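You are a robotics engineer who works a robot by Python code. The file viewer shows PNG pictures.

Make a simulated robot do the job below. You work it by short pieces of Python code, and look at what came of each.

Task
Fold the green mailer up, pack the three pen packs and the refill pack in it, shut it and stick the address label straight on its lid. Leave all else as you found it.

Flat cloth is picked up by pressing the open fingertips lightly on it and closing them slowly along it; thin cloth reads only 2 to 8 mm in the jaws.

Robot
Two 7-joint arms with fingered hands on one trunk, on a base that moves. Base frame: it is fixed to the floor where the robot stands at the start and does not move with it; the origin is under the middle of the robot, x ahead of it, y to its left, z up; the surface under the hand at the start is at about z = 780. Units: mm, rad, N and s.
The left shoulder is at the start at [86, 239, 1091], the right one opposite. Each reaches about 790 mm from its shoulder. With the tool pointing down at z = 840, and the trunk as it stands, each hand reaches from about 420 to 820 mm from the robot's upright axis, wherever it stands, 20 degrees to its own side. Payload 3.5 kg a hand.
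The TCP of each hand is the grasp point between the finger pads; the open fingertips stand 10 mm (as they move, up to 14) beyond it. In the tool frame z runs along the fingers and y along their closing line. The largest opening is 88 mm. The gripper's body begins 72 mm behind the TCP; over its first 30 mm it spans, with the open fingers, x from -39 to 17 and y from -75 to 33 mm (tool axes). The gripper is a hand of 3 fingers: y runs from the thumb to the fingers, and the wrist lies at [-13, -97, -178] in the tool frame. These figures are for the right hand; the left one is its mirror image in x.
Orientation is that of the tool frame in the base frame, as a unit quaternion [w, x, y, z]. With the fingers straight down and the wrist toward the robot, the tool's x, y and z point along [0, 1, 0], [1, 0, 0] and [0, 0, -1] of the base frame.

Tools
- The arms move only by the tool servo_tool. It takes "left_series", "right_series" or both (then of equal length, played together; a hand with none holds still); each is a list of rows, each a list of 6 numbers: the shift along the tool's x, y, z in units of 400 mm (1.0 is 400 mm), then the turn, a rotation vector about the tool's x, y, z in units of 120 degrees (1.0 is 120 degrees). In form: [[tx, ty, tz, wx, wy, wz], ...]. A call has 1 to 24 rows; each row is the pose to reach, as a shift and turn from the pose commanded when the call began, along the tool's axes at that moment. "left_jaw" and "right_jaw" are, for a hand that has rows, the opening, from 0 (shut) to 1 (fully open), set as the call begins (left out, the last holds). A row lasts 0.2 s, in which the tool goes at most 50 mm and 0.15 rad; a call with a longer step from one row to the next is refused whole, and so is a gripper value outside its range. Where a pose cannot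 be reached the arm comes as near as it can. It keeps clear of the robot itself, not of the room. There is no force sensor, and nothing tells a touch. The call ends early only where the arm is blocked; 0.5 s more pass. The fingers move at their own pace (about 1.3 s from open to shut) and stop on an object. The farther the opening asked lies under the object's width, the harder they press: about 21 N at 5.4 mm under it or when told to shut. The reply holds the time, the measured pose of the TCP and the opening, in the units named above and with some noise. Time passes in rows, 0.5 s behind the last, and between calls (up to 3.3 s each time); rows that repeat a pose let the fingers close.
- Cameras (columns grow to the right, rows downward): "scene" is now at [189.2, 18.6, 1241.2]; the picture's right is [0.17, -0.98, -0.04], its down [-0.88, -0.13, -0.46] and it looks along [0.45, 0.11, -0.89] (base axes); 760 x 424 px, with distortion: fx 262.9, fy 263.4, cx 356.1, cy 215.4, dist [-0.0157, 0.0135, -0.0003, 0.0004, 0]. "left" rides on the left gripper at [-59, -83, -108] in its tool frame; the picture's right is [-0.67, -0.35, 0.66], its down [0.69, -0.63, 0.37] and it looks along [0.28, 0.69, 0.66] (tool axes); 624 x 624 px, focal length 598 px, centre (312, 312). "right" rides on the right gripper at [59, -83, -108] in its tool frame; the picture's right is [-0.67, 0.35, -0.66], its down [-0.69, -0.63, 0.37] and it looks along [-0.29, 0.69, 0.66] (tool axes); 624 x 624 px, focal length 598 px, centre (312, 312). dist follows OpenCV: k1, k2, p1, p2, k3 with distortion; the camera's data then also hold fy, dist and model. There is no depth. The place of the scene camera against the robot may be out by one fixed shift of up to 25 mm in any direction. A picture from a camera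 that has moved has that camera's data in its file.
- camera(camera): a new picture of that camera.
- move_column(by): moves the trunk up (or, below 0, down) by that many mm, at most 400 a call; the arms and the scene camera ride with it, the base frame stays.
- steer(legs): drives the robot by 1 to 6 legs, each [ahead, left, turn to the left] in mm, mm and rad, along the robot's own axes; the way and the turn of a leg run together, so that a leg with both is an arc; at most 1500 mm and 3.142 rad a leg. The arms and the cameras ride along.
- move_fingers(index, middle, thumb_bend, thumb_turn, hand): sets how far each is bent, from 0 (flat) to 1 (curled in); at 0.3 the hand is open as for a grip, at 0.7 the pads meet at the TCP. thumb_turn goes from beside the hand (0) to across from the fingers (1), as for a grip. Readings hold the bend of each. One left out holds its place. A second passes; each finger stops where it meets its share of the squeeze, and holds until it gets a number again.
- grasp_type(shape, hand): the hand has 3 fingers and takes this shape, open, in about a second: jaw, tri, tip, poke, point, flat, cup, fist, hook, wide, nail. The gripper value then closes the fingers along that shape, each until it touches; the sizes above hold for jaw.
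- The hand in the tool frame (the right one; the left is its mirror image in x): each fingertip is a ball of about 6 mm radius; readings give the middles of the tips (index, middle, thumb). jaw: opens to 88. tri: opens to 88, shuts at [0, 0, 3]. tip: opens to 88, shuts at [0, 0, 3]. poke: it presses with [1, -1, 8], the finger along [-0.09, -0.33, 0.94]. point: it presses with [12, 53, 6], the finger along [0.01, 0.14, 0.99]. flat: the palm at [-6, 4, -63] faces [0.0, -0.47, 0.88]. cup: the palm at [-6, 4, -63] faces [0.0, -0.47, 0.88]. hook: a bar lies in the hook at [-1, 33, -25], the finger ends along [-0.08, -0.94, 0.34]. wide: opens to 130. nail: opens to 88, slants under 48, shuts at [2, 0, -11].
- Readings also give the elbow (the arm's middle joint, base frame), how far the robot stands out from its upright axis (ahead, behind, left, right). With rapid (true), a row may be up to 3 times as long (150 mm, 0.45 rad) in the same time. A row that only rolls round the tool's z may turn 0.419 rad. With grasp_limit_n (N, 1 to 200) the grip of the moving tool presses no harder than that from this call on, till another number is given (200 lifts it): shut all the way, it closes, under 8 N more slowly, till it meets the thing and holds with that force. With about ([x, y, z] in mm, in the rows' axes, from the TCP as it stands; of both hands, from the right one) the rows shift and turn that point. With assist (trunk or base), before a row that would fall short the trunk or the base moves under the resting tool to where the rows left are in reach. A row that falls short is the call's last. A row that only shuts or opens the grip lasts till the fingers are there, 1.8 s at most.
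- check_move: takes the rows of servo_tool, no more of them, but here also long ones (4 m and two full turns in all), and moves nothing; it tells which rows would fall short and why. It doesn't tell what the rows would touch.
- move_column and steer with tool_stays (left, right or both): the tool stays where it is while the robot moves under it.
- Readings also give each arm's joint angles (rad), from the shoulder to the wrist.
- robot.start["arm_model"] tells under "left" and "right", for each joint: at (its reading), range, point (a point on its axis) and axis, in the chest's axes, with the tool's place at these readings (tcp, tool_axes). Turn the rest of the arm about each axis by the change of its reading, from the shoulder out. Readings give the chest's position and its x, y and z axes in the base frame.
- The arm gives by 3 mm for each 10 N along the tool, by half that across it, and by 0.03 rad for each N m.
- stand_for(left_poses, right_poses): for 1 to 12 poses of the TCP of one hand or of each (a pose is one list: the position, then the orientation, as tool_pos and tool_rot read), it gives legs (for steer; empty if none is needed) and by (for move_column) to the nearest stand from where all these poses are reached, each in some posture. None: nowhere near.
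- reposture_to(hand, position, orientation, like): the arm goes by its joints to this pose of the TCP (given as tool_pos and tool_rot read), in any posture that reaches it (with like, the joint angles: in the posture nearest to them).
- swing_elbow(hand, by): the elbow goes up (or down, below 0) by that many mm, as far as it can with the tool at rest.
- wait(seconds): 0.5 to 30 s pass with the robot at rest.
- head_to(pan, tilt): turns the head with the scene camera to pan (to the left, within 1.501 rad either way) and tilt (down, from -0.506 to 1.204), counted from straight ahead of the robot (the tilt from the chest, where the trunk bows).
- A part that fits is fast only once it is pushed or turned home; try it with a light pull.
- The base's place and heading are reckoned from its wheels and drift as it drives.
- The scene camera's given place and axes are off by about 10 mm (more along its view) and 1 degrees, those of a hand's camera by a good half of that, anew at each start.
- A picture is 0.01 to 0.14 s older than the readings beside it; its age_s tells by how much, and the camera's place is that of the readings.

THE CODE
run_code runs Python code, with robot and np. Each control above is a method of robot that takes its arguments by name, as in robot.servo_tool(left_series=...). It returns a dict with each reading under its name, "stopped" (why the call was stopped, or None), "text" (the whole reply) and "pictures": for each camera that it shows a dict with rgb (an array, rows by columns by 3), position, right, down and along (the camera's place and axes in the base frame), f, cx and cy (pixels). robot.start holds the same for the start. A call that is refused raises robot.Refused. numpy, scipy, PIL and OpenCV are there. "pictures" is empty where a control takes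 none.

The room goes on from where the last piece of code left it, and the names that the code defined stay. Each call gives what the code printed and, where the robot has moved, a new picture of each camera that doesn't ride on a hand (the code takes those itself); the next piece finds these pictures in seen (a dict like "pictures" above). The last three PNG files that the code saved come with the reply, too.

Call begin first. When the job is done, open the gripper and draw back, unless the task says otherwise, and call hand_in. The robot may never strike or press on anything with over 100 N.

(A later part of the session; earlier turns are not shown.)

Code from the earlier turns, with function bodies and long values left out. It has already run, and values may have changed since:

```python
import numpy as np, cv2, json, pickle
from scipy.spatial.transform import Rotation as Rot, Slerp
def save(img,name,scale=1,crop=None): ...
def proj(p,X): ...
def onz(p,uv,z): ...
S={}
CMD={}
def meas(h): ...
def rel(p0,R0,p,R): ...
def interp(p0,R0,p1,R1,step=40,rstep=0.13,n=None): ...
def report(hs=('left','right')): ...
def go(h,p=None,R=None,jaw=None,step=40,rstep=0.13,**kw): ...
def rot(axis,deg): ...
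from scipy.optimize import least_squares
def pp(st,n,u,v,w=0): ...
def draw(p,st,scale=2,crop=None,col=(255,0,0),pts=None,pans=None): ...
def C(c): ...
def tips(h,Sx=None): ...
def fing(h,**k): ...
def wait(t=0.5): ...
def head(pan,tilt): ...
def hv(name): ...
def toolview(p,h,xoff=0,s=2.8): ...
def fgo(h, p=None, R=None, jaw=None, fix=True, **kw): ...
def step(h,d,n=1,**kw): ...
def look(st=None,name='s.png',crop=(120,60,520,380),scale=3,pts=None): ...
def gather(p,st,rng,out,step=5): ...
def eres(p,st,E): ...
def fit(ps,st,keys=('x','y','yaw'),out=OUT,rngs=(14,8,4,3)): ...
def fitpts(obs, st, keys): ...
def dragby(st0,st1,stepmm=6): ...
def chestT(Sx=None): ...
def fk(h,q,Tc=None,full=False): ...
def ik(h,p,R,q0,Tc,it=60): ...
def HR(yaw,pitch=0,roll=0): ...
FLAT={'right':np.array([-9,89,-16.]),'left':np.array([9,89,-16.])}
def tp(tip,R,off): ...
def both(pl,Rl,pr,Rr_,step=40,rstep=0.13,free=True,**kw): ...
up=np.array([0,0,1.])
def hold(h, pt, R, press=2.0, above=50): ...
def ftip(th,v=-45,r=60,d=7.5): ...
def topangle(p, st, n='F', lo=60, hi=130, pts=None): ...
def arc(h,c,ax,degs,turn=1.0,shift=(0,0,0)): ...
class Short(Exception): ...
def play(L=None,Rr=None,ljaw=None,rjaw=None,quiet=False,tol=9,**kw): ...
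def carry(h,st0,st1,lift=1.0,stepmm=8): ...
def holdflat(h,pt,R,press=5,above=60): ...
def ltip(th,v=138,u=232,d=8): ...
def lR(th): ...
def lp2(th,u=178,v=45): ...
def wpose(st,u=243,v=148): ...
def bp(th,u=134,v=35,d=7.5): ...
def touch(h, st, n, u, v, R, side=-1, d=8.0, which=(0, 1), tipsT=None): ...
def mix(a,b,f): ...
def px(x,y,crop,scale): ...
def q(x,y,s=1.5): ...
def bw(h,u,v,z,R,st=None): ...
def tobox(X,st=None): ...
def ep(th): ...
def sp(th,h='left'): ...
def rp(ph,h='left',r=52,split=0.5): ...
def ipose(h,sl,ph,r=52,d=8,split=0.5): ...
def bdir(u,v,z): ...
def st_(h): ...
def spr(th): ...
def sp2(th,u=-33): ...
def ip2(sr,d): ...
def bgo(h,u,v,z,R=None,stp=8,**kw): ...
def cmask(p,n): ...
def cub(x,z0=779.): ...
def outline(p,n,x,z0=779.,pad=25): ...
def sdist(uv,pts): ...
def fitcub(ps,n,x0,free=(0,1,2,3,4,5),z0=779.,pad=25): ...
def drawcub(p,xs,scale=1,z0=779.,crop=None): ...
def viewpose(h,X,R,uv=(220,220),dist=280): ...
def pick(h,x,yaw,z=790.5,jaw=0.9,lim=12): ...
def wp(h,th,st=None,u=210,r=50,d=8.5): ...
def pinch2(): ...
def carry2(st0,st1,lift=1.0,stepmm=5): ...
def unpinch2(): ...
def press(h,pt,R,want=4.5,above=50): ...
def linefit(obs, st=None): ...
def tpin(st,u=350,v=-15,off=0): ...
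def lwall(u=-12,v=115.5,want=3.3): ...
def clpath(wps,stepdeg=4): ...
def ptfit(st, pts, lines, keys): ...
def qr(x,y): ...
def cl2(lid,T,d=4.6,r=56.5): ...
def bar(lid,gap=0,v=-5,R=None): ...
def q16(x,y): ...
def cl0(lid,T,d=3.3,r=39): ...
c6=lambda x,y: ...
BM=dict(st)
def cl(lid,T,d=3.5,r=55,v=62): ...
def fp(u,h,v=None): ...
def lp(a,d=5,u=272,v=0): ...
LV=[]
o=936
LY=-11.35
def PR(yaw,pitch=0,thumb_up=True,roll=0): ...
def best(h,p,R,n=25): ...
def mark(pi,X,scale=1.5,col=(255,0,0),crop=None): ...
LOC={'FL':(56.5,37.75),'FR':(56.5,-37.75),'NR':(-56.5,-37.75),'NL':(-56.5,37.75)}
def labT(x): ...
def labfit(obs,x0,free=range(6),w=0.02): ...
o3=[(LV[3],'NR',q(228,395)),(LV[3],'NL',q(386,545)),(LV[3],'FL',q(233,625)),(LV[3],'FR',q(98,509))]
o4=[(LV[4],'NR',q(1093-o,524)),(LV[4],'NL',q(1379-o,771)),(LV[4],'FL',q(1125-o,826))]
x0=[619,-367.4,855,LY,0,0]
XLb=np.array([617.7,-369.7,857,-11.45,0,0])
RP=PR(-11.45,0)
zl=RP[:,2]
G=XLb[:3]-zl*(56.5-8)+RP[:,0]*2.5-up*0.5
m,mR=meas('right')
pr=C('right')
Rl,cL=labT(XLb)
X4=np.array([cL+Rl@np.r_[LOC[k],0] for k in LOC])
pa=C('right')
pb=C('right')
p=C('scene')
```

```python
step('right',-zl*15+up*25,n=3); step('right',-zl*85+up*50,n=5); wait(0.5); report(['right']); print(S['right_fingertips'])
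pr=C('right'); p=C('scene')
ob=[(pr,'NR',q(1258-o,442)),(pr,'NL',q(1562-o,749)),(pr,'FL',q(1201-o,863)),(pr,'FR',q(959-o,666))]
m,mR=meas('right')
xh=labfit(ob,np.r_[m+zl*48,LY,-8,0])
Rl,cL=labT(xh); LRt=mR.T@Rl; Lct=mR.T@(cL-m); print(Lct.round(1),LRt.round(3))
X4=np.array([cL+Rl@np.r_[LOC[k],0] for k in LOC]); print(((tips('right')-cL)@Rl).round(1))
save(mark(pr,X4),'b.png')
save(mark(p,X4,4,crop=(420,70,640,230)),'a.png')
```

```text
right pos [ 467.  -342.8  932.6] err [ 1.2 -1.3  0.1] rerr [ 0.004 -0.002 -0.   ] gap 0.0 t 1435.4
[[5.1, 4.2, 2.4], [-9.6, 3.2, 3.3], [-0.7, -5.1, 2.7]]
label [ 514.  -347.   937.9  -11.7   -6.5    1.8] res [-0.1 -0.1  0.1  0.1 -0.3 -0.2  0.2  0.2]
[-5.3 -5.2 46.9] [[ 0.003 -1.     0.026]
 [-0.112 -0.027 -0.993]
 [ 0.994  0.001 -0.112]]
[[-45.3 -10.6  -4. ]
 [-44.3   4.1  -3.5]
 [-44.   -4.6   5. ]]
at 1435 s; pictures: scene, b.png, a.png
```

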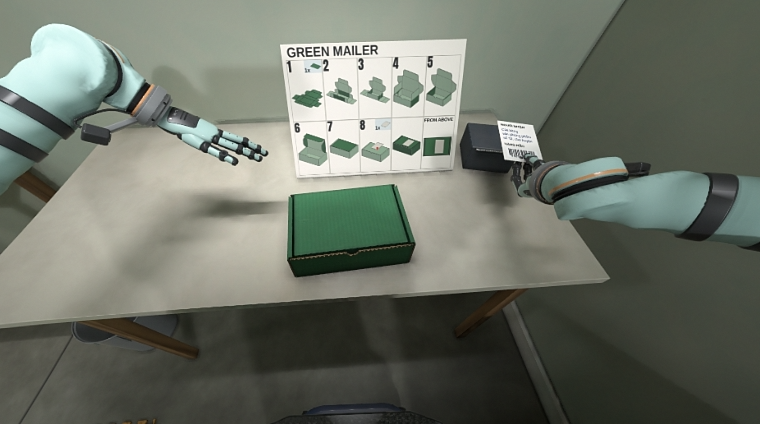

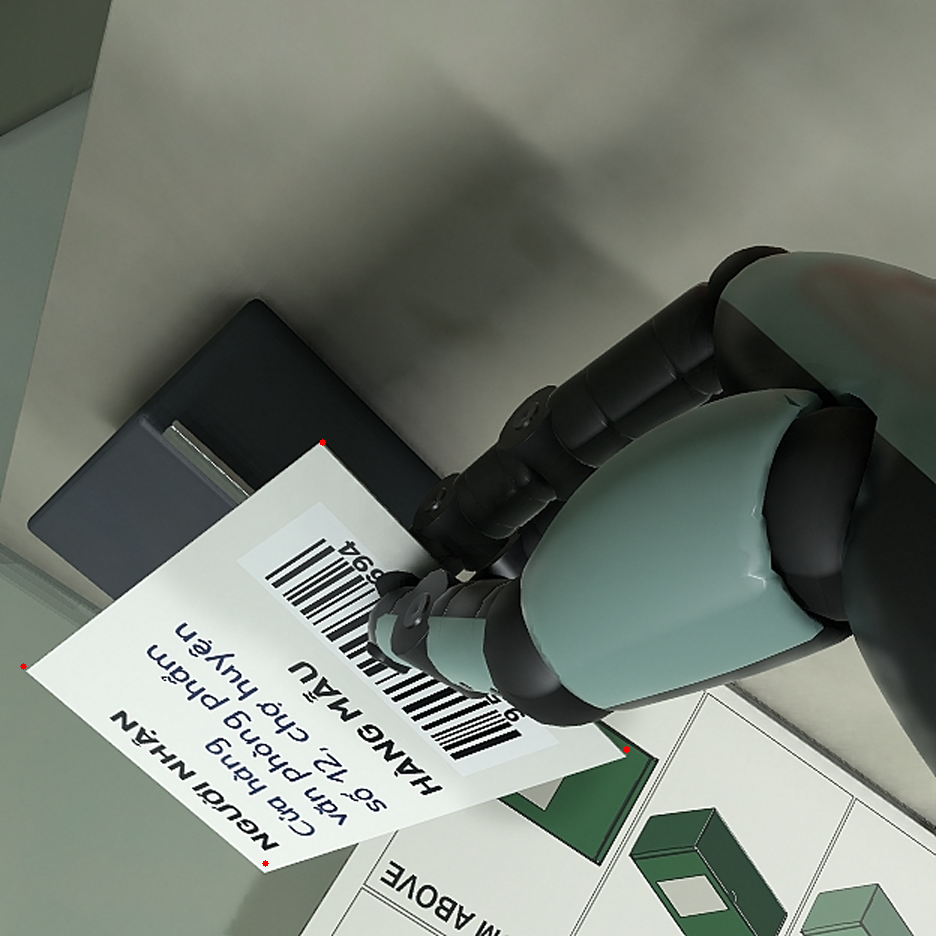

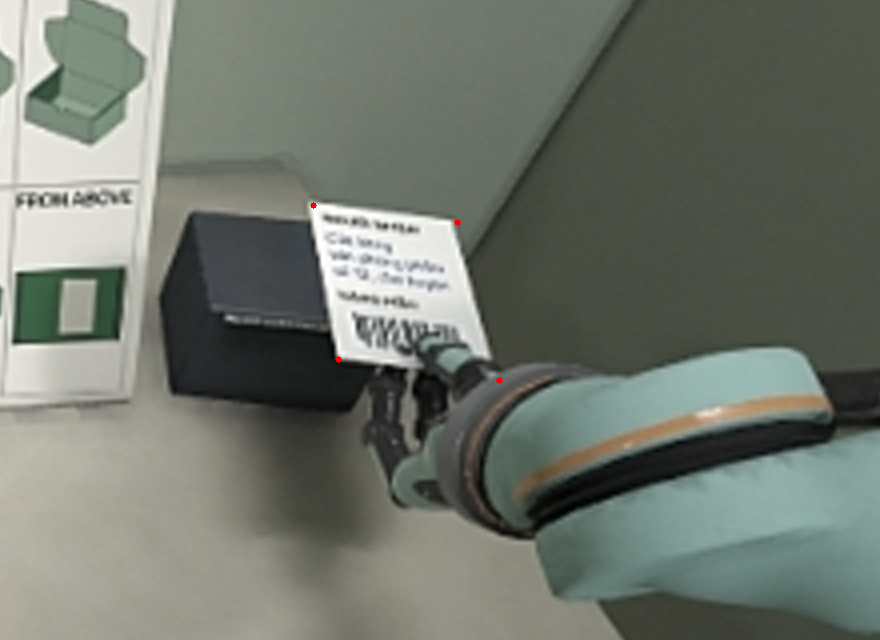

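```python
OUTC={'lid':[0,2,3],'F':[8]}
BC=dict(BM,lid=90,T=90,WL=90,WR=90)
pp4=[(p,'F',-149.5,112.3,(289.5,259.5)),(p,'F',-149.5,-112.3,(413.5,243.3))]
save(draw(p,BC,6,crop=(275,170,425,290)),'a.png')
def labpose(u,v,h,tilt,B=None,dyaw=0):
    # hand pose that puts the middle of the label's far edge at box (u,v,h), label tilted far end down
    B=B or BC; Rl=rot('z',B['yaw']+dyaw)@rot('y',tilt); far=pp(B,'base',u,v,h); c=far-Rl[:,0]*56.5
    R=Rl@LRt.T; return c-R@Lct,R
Ph,Rh=labpose(56,-20,75+60,8); print(Ph)
rows=interp(*CMD['right'],Ph,Rh,40,0.13)+interp(Ph,Rh,*labpose(56,-20,76,13),40,0.13)
c=robot.check_move(right_series=[rel(*CMD['right'],a,b) for a,b in rows]); print(c['text'])
print(best('right',*labpose(56,-20,76,13)))
```

```text
[345.495 -17.412 929.998]
every row is in reach
right fingertips at the last pose, as now bent (base frame): [[350.0, -22.0, 875.0], [348.0, -7.0, 876.0], [351.0, -17.0, 884.0]]
(np.float64(0.32), [2.33, 0.46, -2.15, 2.19, -2.46, 1.1, 2.04], [241.0, -183.0, 1261.0], 9)
at 1435 s; pictures: scene, a.png
```

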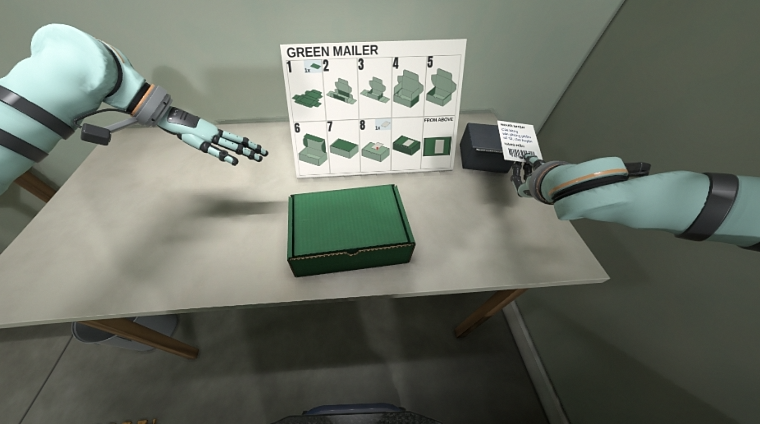

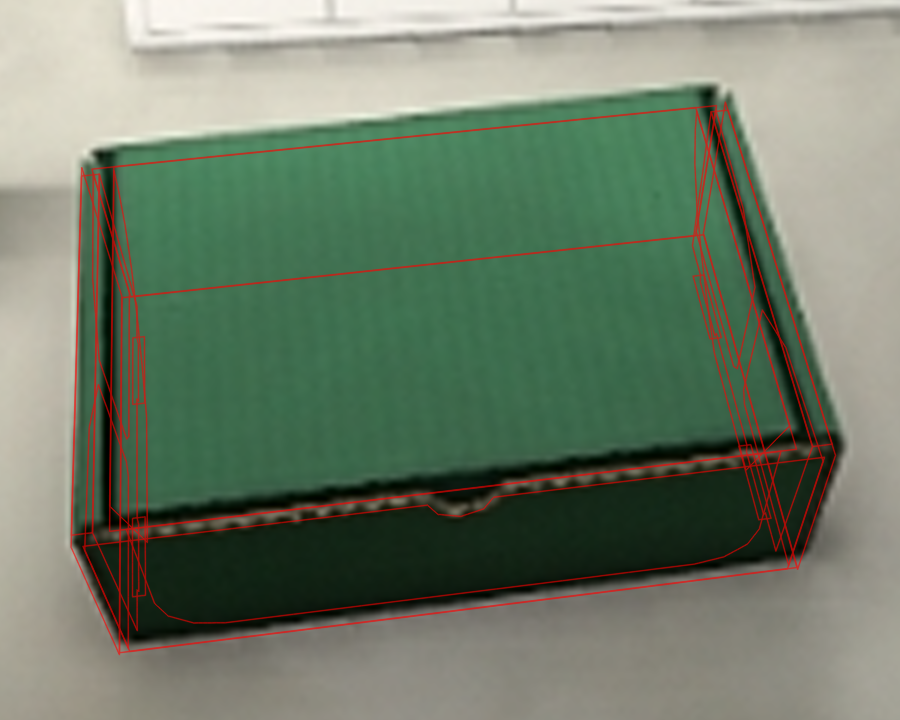

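```python
step('right',[-40,10,5],n=2)
go('right',Ph,Rh); wait(0.5); print(S['right_joint angles'],S['right_elbow'],S['right_fingertips'])
pr=C('right'); p=C('scene'); pl=C('left')
def labnow():
    m,mR=meas('right'); Rl=mR@LRt; c=m+mR@Lct; return np.array([c+Rl@np.r_[LOC[k],0] for k in LOC])
X4=labnow()
im=draw(pr,BC,1.5)
save(np.hstack([mark(pr,X4),im]),'b.png')
save(mark(p,X4,6,crop=(275,150,425,290)),'a.png'); save(draw(pl,BC,1.5),'c.png')
```

```text
right pos [344.3 -17.6 932.1] err [-1.2 -0.2  2.1] rerr [-0.001  0.005  0.   ] gap 0.0 t 1439.0
[1.695, 0.689, -1.401, 2.293, 1.552, -2.049, -0.604] [274.6, -292.1, 1107.8] [[5.1, 4.2, 2.4], [-8.8, 4.0, 2.8], [0.2, -4.1, 2.0]]
at 1440 s; pictures: scene, b.png, a.png, c.png
```

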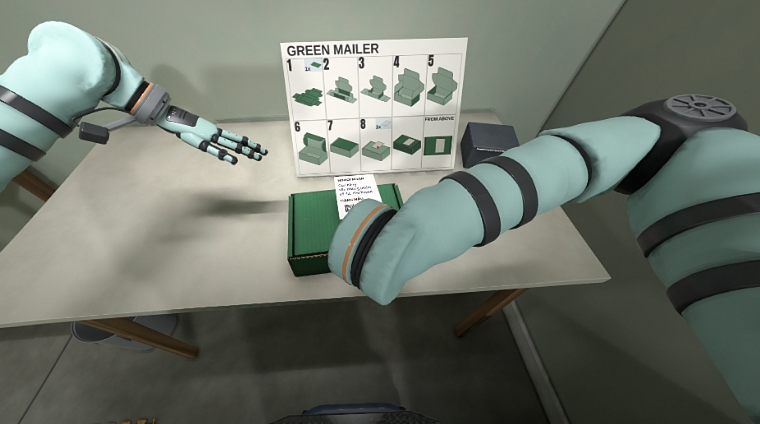

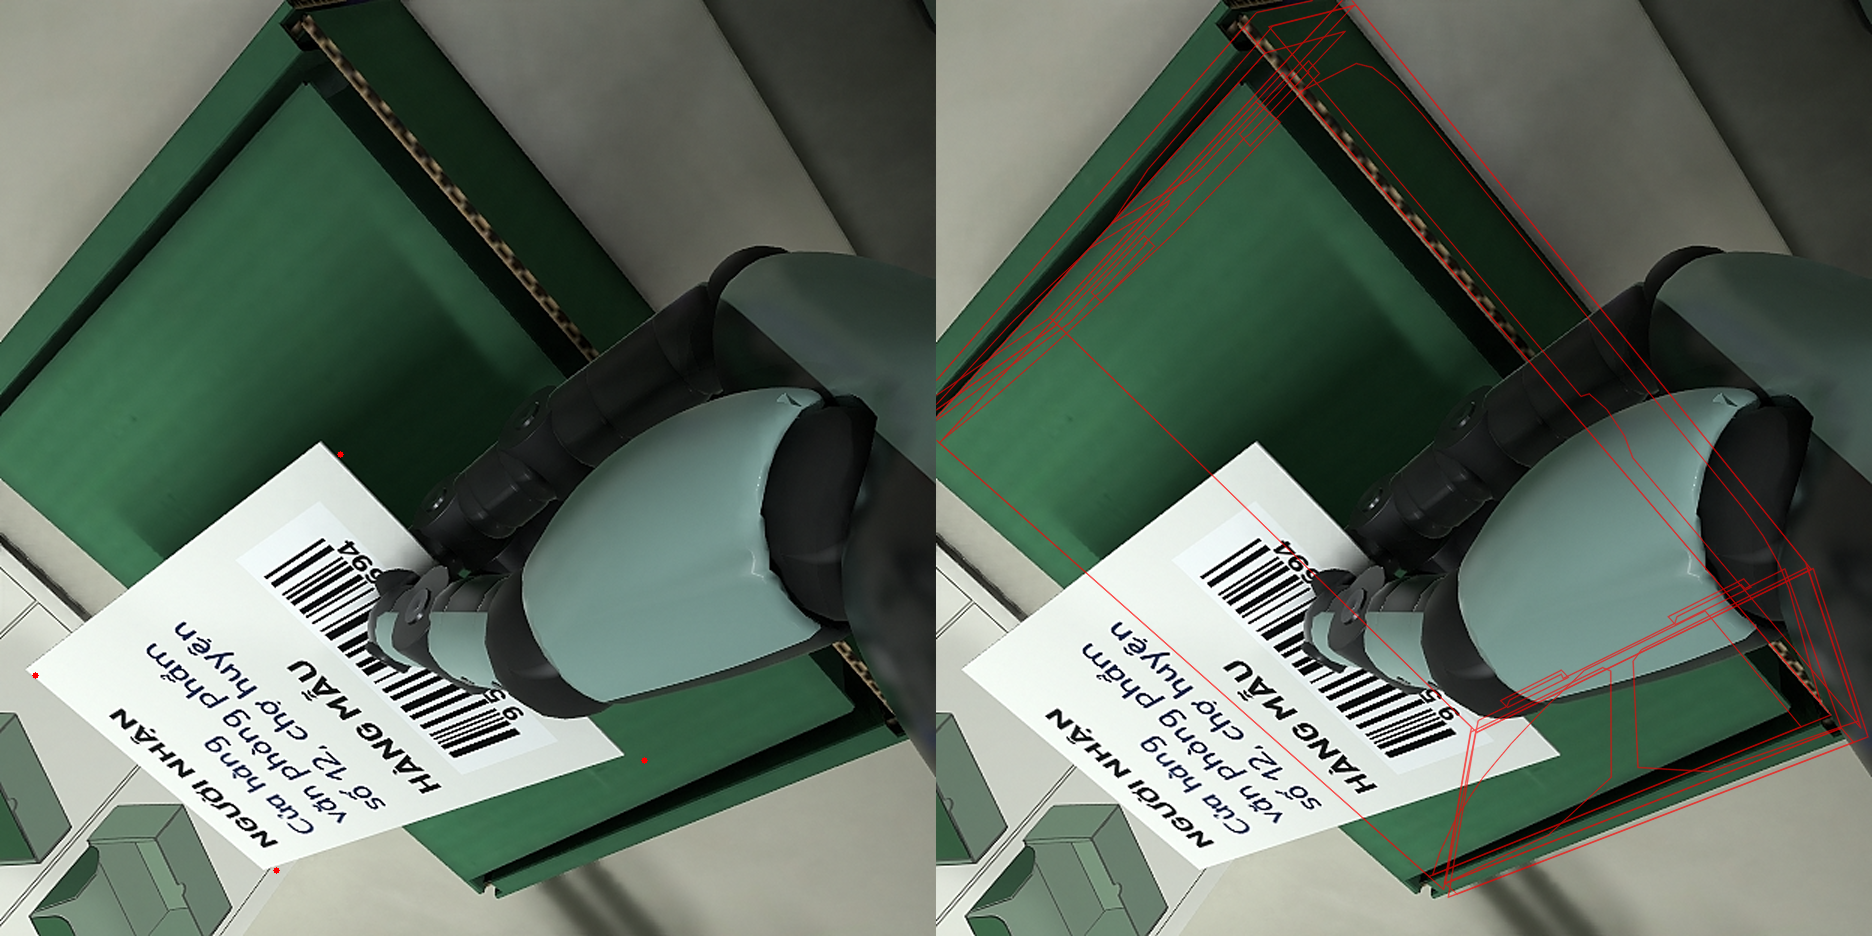

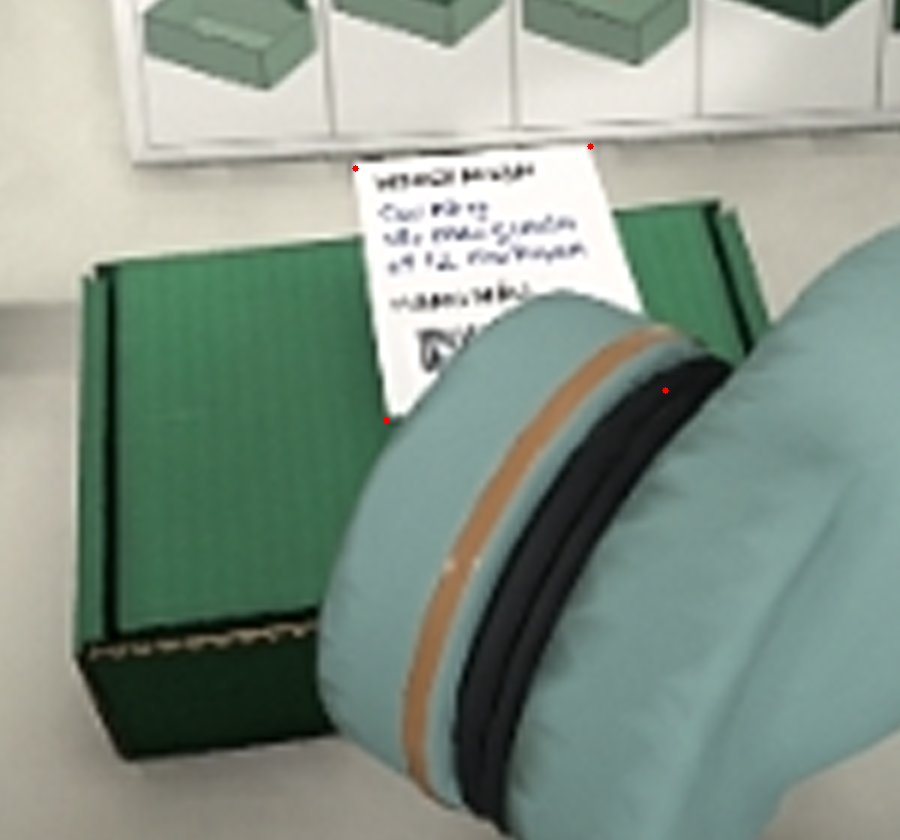

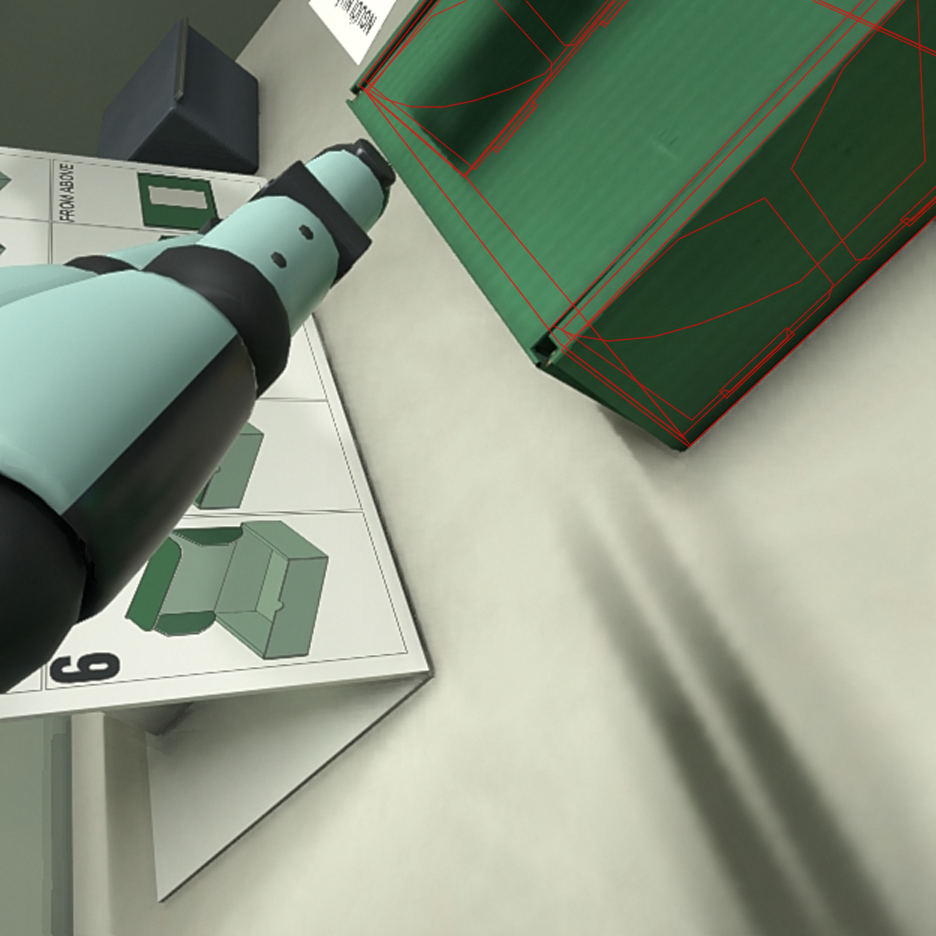

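```python
def rectfit(x0,pts,lines,free=range(6),w=(.02,.02,.02,.02,.3,.3)):
    free=list(free); x0=np.array(x0,float); w=np.array(w)
    def f(z):
        x=x0.copy(); x[free]=z; R,c=labT(x); W=lambda a: c+R@np.r_[a,0]
        r=[proj(pi,W(a))[0]-np.array(uv) for pi,a,uv in pts]
        for pi,a,b,uvs in lines:
            A,B=proj(pi,[W(a),W(b)]); nn=np.array([A[1]-B[1],B[0]-A[0]]); nn/=np.linalg.norm(nn); r.append((np.array(uvs)-A)@nn)
        return np.concatenate(r+[(z-x0[free])*w[free]])
    s=least_squares(f,x0[free]); x=x0.copy(); x[free]=s.x; print(x.round(1),'res',f(s.x)[:-len(free)].round(1)); return x
a_,b_=72.6,104.6
pts=[(pr,(-a_,-b_),q(308,83)),(pr,(a_,b_),q(483,882)),(pr,(-a_,b_),q(853,707))]
lines=[(pr,(a_,b_),(a_,-b_),[q(0,478),q(127,585),q(403,825)]),(pr,(a_,-b_),(-a_,-b_),[q(0,415),q(150,253)]),(pr,(-a_,b_),(-a_,-b_),[q(560,380),q(808,657)])]
xl=rectfit([395,12,856,5.6,0,0],pts,lines,range(4)); xl6=rectfit([395,12,856,5.6,0,0],pts,lines)
ob=[(pr,'NR',q(321,442)),(pr,'NL',q(624,755)),(pr,'FL',q(267,869)),(pr,'FR',q(26,668))]
xh=labfit(ob,[395,-8,925,5.6,8,0])
Rl,cL=labT(xh); Rd,cd=labT(xl); print(((cL-cd)@Rd).round(1), Rot.from_matrix(Rd.T@Rl).as_euler('ZYX',degrees=True).round(1))
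m,mR=meas('right'); print((mR.T@(cL-m)).round(1),Lct.round(1), m, CMD['right'][0])
save(draw(pr,None,4,crop=(140,0,340,150)),'a.png')
```

```text
[399.5   9.1 856.1   6.2   0.    0. ] res [-5.7  0.5 -8.4 -2.8  4.9  5.1 -2.9 -1.7 -2.7 -3.9 -0.2 -1.4 -0.6]
[399.8   9.3 855.2   6.1  -1.5  -0.2] res [-2.8  0.6 -9.2 -1.1  2.8  0.4 -0.1  0.9 -0.7 -3.8 -1.2 -3.2 -2.1]
label [392.6 -10.5 925.1   6.    8.3   1.4] res [-0.4  0.2  0.7 -0.2 -1.1 -0.1  0.7  0.1]
[ -9.  -18.8  69.1] [-0.1  8.3  1.4]
[-2.6 -5.1 48.8] [-5.3 -5.2 46.9] [344.6 -18.  932.6] [345.495 -17.412 929.998]
at 1440 s; pictures: a.png
```

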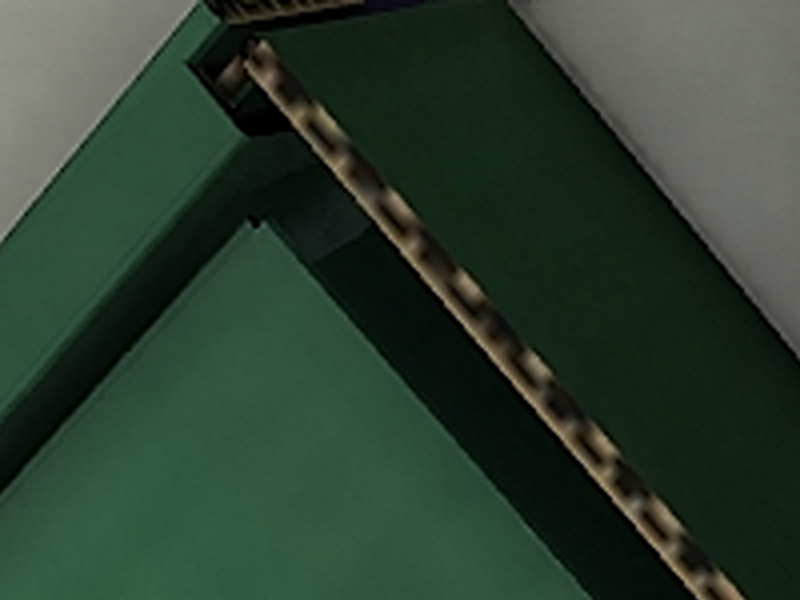

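```python
LID=np.array([399.6,9.2,855.7]); LYAW=6.15; RLID=rot('z',LYAW)
def lidp(u,v,h=0): return LID+RLID@np.array([u,v,h],float)
def tolid(X): return (np.atleast_2d(X)-LID)@RLID
LRt=CMD['right'][1].T@Rl; Lct=CMD['right'][1].T@(cL-CMD['right'][0])
def labpose(u,v,h,tilt):
    Rl=RLID@rot('y',tilt); c=lidp(u,v,h)-Rl[:,0]*56.5; R=Rl@LRt.T; return c-R@Lct,R
P_,R_=labpose(56.5,-20,7,13)
play(Rr=interp(*CMD['right'],P_,R_,15,0.05))
RLF=HR(LYAW-90,0)
fgo('left',*tp(lidp(50,-20,45),RLF,FLAT['left'])); wait(0.5)
print(tolid(tips('left')).round(1),tolid(tips('right')).round(1),S['right_elbow'])
pr=C('right'); p=C('scene'); pl=C('left')
save(np.hstack([draw(pr,None,1.5),draw(pl,None,1.5)]),'b.png'); save(draw(p,None,6,crop=(275,150,425,290)),'a.png')
```

```text
right pos [356.5 -16.1 883.9] err [-0.2  1.4 -0.3] rerr [-0.     0.    -0.002] gap 0.0 t 1440.9
left pos [434.4  81.9 885. ] err [ 1.4 -0.3  0.3] rerr [ 0.002 -0.004  0.001] gap 0.0 t 1443.4
[[ 32.6 -12.4  50.6]
 [ 50.9 -20.2  46.9]
 [  8.9  20.2  69.3]] [[-43.6 -26.9  24.6]
 [-43.2 -13.   24. ]
 [-41.2 -21.6  32.3]] [272.4, -293.9, 1073.9]
at 1444 s; pictures: scene, b.png, a.png
```

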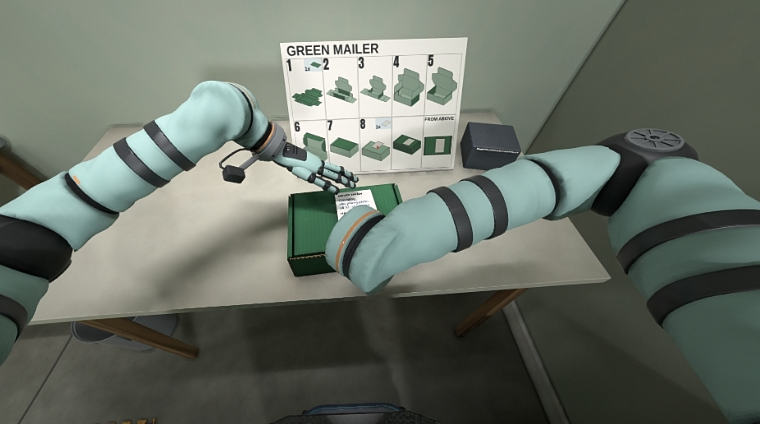

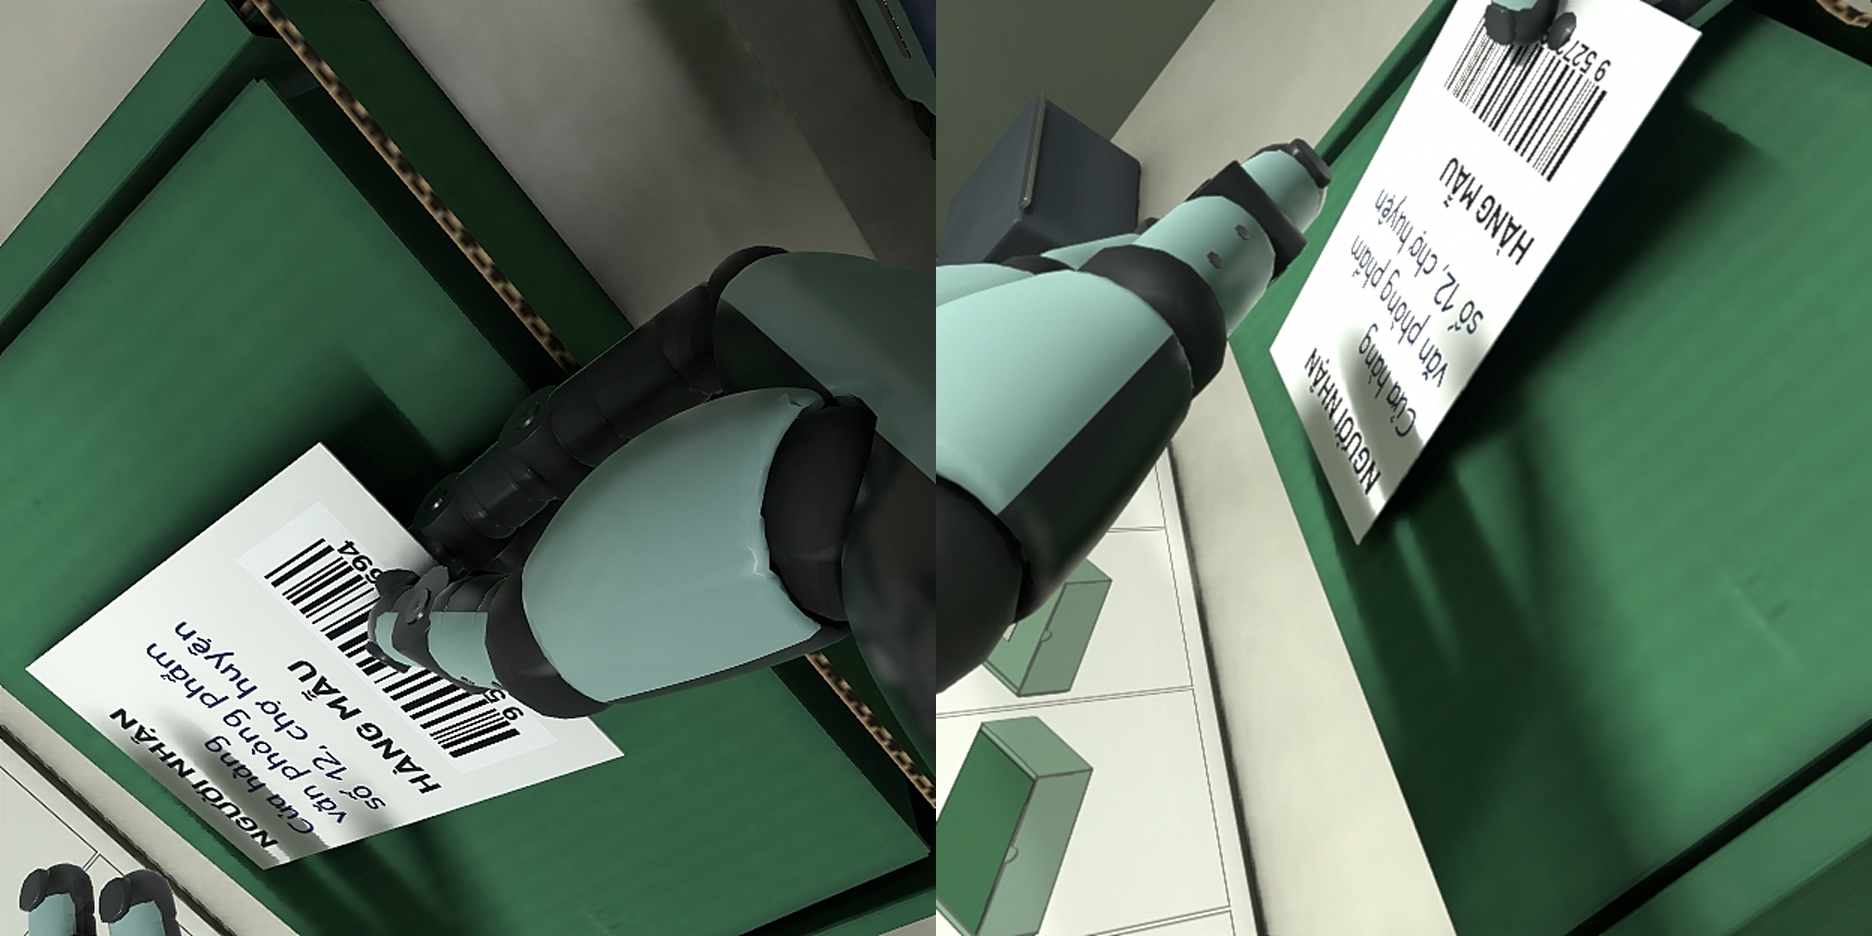

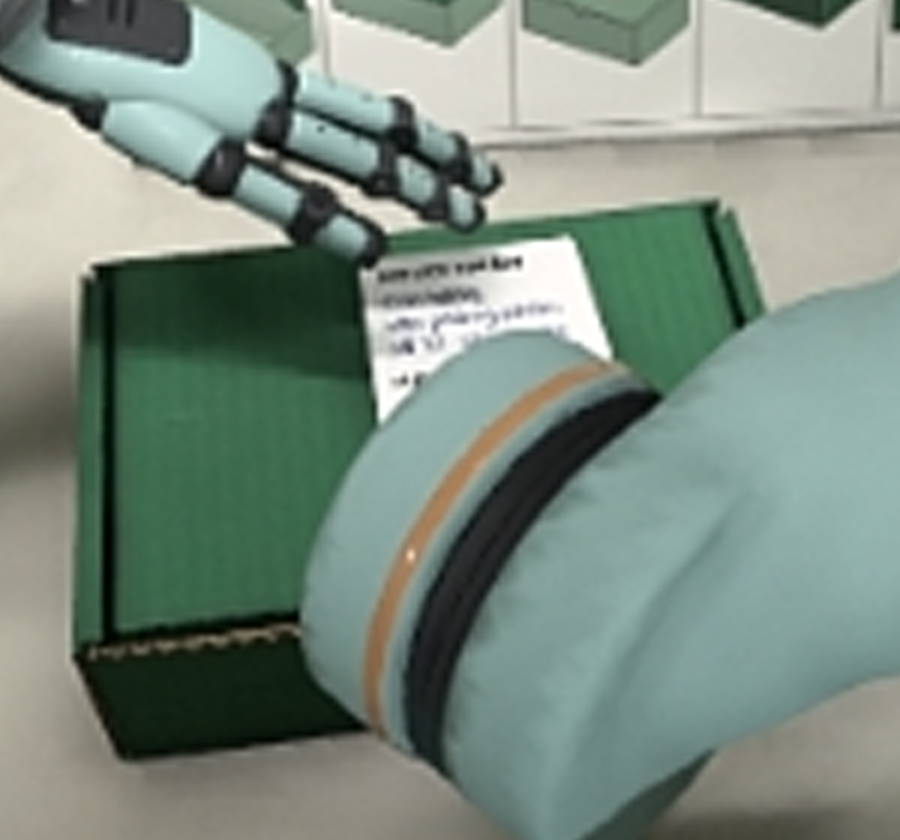

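```python
obR=[(pr,'NR',q(320,442)),(pr,'NL',q(624,755)),(pr,'FL',q(267,869)),(pr,'FR',q(26,668))]
obL=[(pl,'FL',q(1359-o,544)),(pl,'FR',q(1269-o,351)),(pl,'NL',q(1701-o,33))]
x0=np.r_[lidp(0,-20,20),LYAW,13,0]
for ob in (obR,obL,obR+obL):
    xh=labfit(ob,x0,w=0.1); Rl_,cL_=labT(xh); print(tolid([cL_+Rl_@np.r_[LOC[k],0] for k in LOC]).round(1).tolist())
print('lid back edge L',tolid(onz(pl,[q(1228-o,340),q(1457-o,930)],856.5)).round(1).tolist(),'left edge',tolid(onz(pl,[q(1590-o,925),q(1871-o,715)],856)).round(1).tolist())
print('lid R',tolid(onz(pr,[q(259,79),q(928,855),q(0,686),q(290,934)],855.7)).round(1).tolist())
```

```text
label [404.1  -6.6 874.1   6.3  12.9   0.1] res [-0.4  0.1  0.6 -0.2 -1.  -0.1  0.7  0.2]
[[57.8, 21.7, 5.8], [57.9, -53.8, 5.7], [-52.2, -54.0, 30.9], [-52.4, 21.5, 31.0]]
label [404.9  -3.9 872.5   6.5  12.7  -0.5] res [ 0. -0. -0.  0. -0. -0.]
[[58.7, 24.5, 4.1], [59.3, -51.0, 4.7], [-51.0, -51.7, 29.5], [-51.6, 23.8, 28.9]]
label [405.2  -5.3 872.    6.4  12.5  -0.2] res [ 1.6  2.4 -0.4 -3.1  0.9 -1.   3.7  1.7 -1.9 -2.5 -0.2 -1.3 -3.1  0.6]
[[59.0, 23.0, 4.0], [59.4, -52.5, 4.2], [-50.9, -53.0, 28.7], [-51.3, 22.5, 28.5]]
lid back edge L [[73.1, -78.6, 0.8], [73.6, 99.2, 0.8]] left edge [[51.6, 110.2, 0.3], [1.0, 109.9, 0.3]]
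lid R [[-73.4, -101.2, 0.0], [-71.3, 104.1, 0.0], [75.6, -54.1, 0.0], [78.1, 46.4, 0.0]]
at 1444 s; pictures: none, as the robot has not moved
```

```python
RLF=HR(LYAW-90,0,-15); FL_=np.array(S['left_fingertips'][1])
fgo('left',*tp(lidp(52.5,-17,25),RLF,FL_)); print(tolid(tips('left')).round(1))
step('right',RLID@np.array([0,-2,-2]),n=1); step('right',[0,0,-3.5],n=2)
e0=(meas('left')[0]-CMD['left'][0]); print(e0)
step('left',[0,0,-14],n=3)
for k in range(4):
    step('left',[0,0,-2]); e=(meas('left')[0]-CMD['left'][0])-e0; print(e.round(1),tolid(tips('left'))[:2].round(1).tolist())
    if tolid(tips('left'))[1,2]<6.0 or e[2]>1.5: break
pr=C('right'); pl=C('left'); p=C('scene')
save(np.hstack([draw(pr,None,1.5),draw(pl,None,1.5)]),'b.png'); save(draw(p,None,6,crop=(275,150,425,290)),'a.png')
```

```text
left pos [430.8  84.8 864.4] err [-0.4  0.2 -1.6] rerr [-0.002 -0.003 -0.002] gap 0.0 t 1445.5
[[ 35.3  -8.9  32. ]
 [ 51.9 -16.8  23.7]
 [ 17.3  23.8  56.1]]
[-0.543  0.376 -0.351]
[ 1.6  0.3 -0.7] [[36.8, -8.5, 16.8], [52.4, -18.0, 8.2]]
[1.1 0.9 0.1] [[36.2, -7.8, 15.8], [53.2, -17.0, 8.1]]
[0.8 0.2 2.9] [[36.0, -8.2, 17.6], [52.2, -17.3, 7.6]]
at 1450 s; pictures: scene, b.png, a.png
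```

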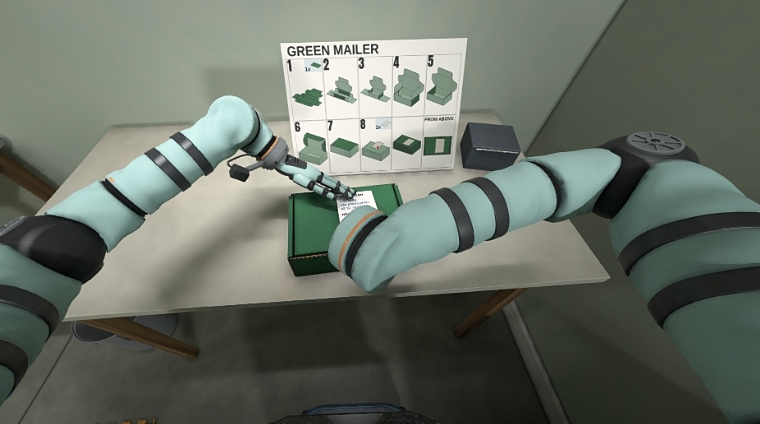

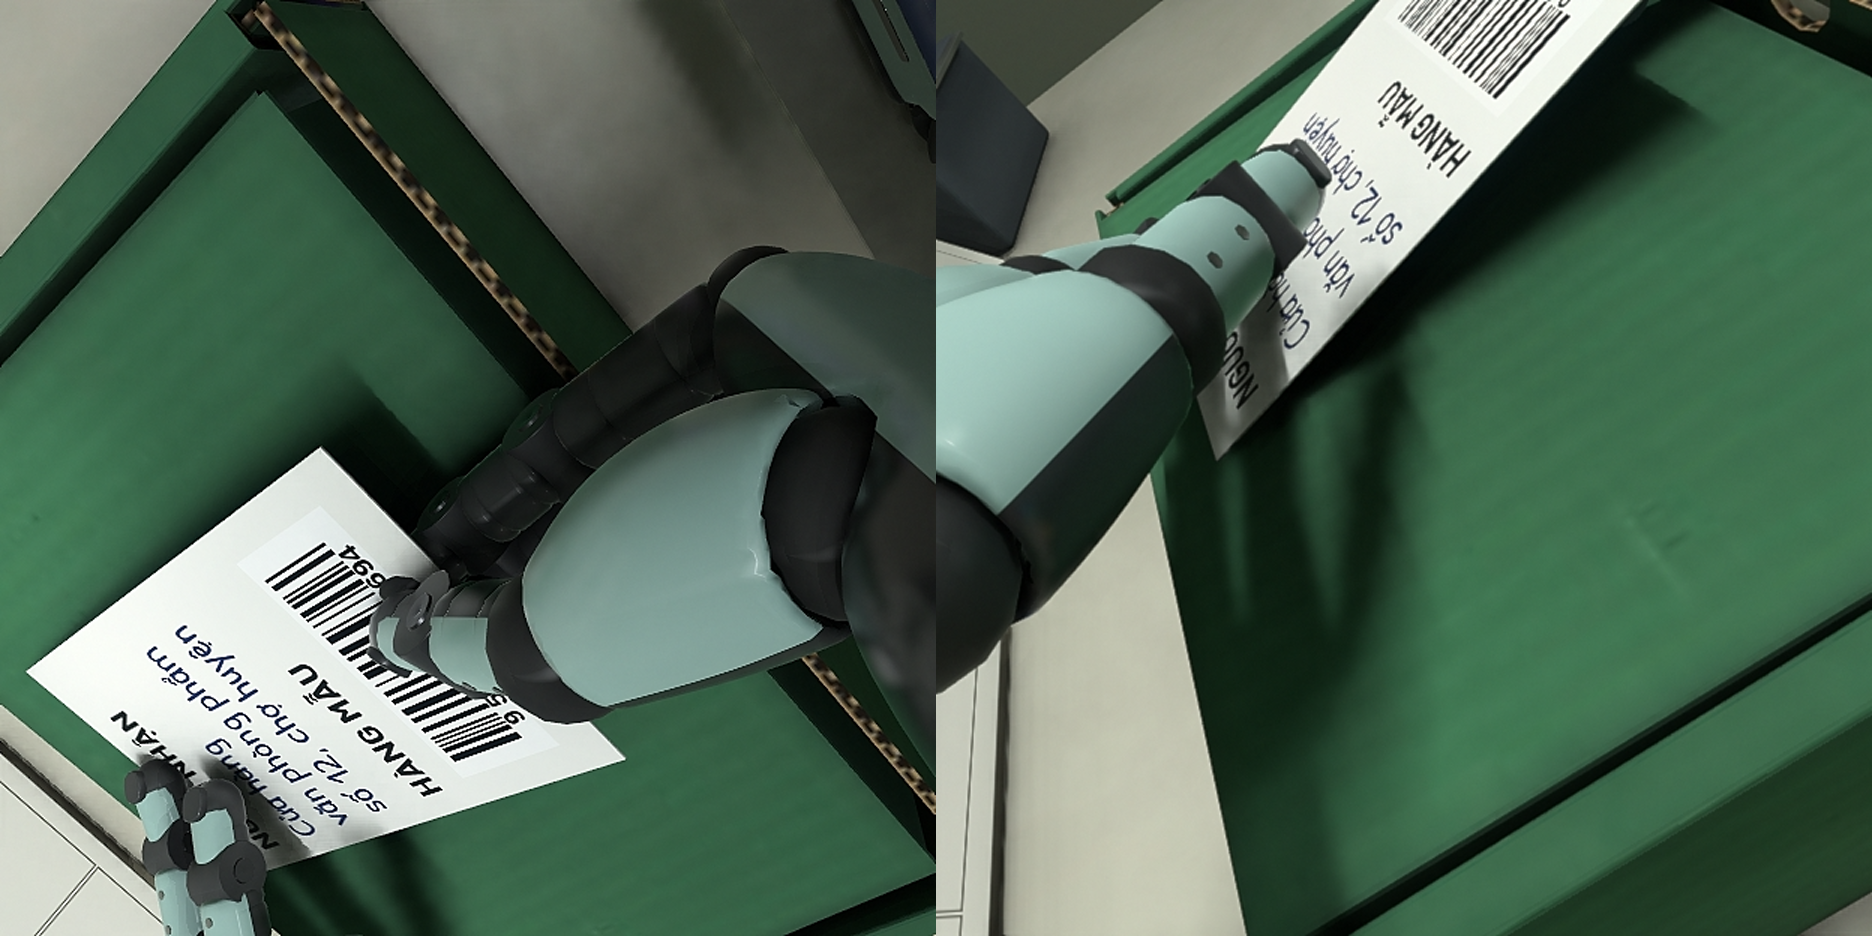

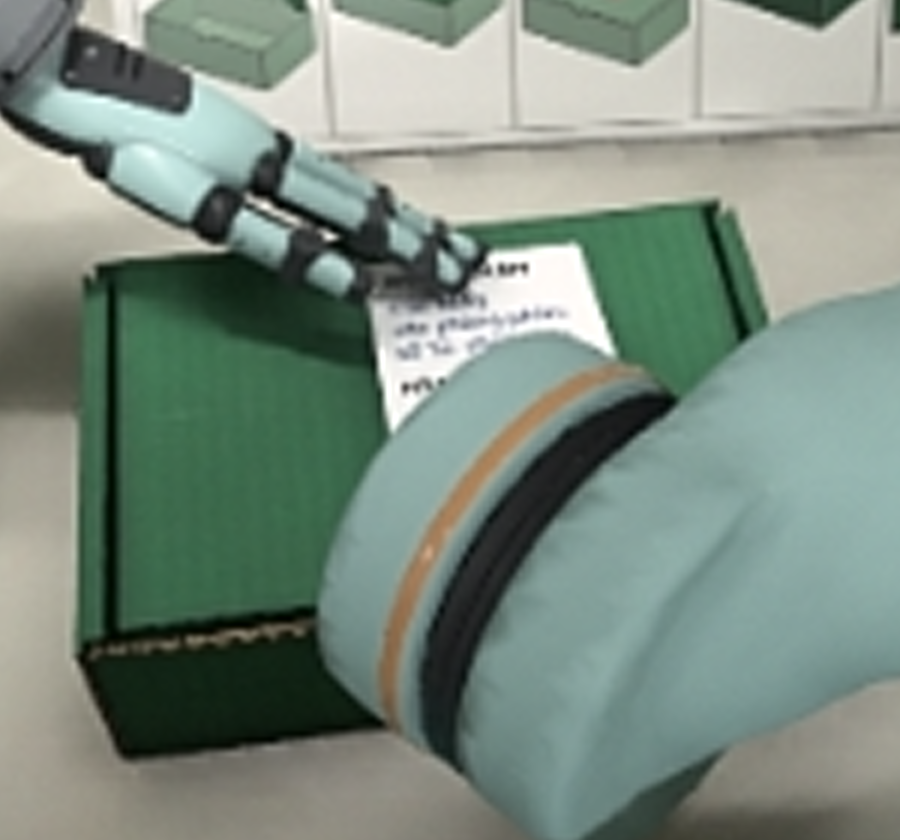

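```python
print(S['right_bend'])
fing('right',thumb_bend=0.55); print(S['right_bend'],S['right_fingertips'],tolid(tips('right')).round(1).tolist())
pa=C('left')
step('right',RLID@np.array([-10,0,-3]),n=4); print(tolid(tips('right')).round(1).tolist())
pb=C('left')
step('right',RLID@np.array([-16,0,0]),n=6); print(tolid(tips('right')).round(1).tolist())
pr=C('right'); pl=C('left'); p=C('scene')
save(np.hstack([draw(pa,None,1),draw(pb,None,1)]),'c.png')
save(np.hstack([draw(pr,None,1.5),draw(pl,None,1.5)]),'b.png'); save(draw(p,None,6,crop=(275,150,425,290)),'a.png')
```

```text
[0.71, 0.71, 0.7, 1.0]
[0.71, 0.72, 0.6, 1.0] [[4.3, 3.2, 2.8], [-8.8, 0.0, 1.6], [-2.2, -21.0, 3.1]] [[-42.9, -28.4, 20.7], [-43.1, -15.2, 23.5], [-34.7, -20.8, 43.1]]
[[-50.1, -28.9, 19.3], [-50.6, -15.0, 24.9], [-41.9, -21.3, 41.7]]
[[-68.7, -29.2, 17.3], [-69.2, -15.4, 20.4], [-60.5, -21.8, 41.2]]
at 1454 s; pictures: scene, c.png, b.png, a.png
```

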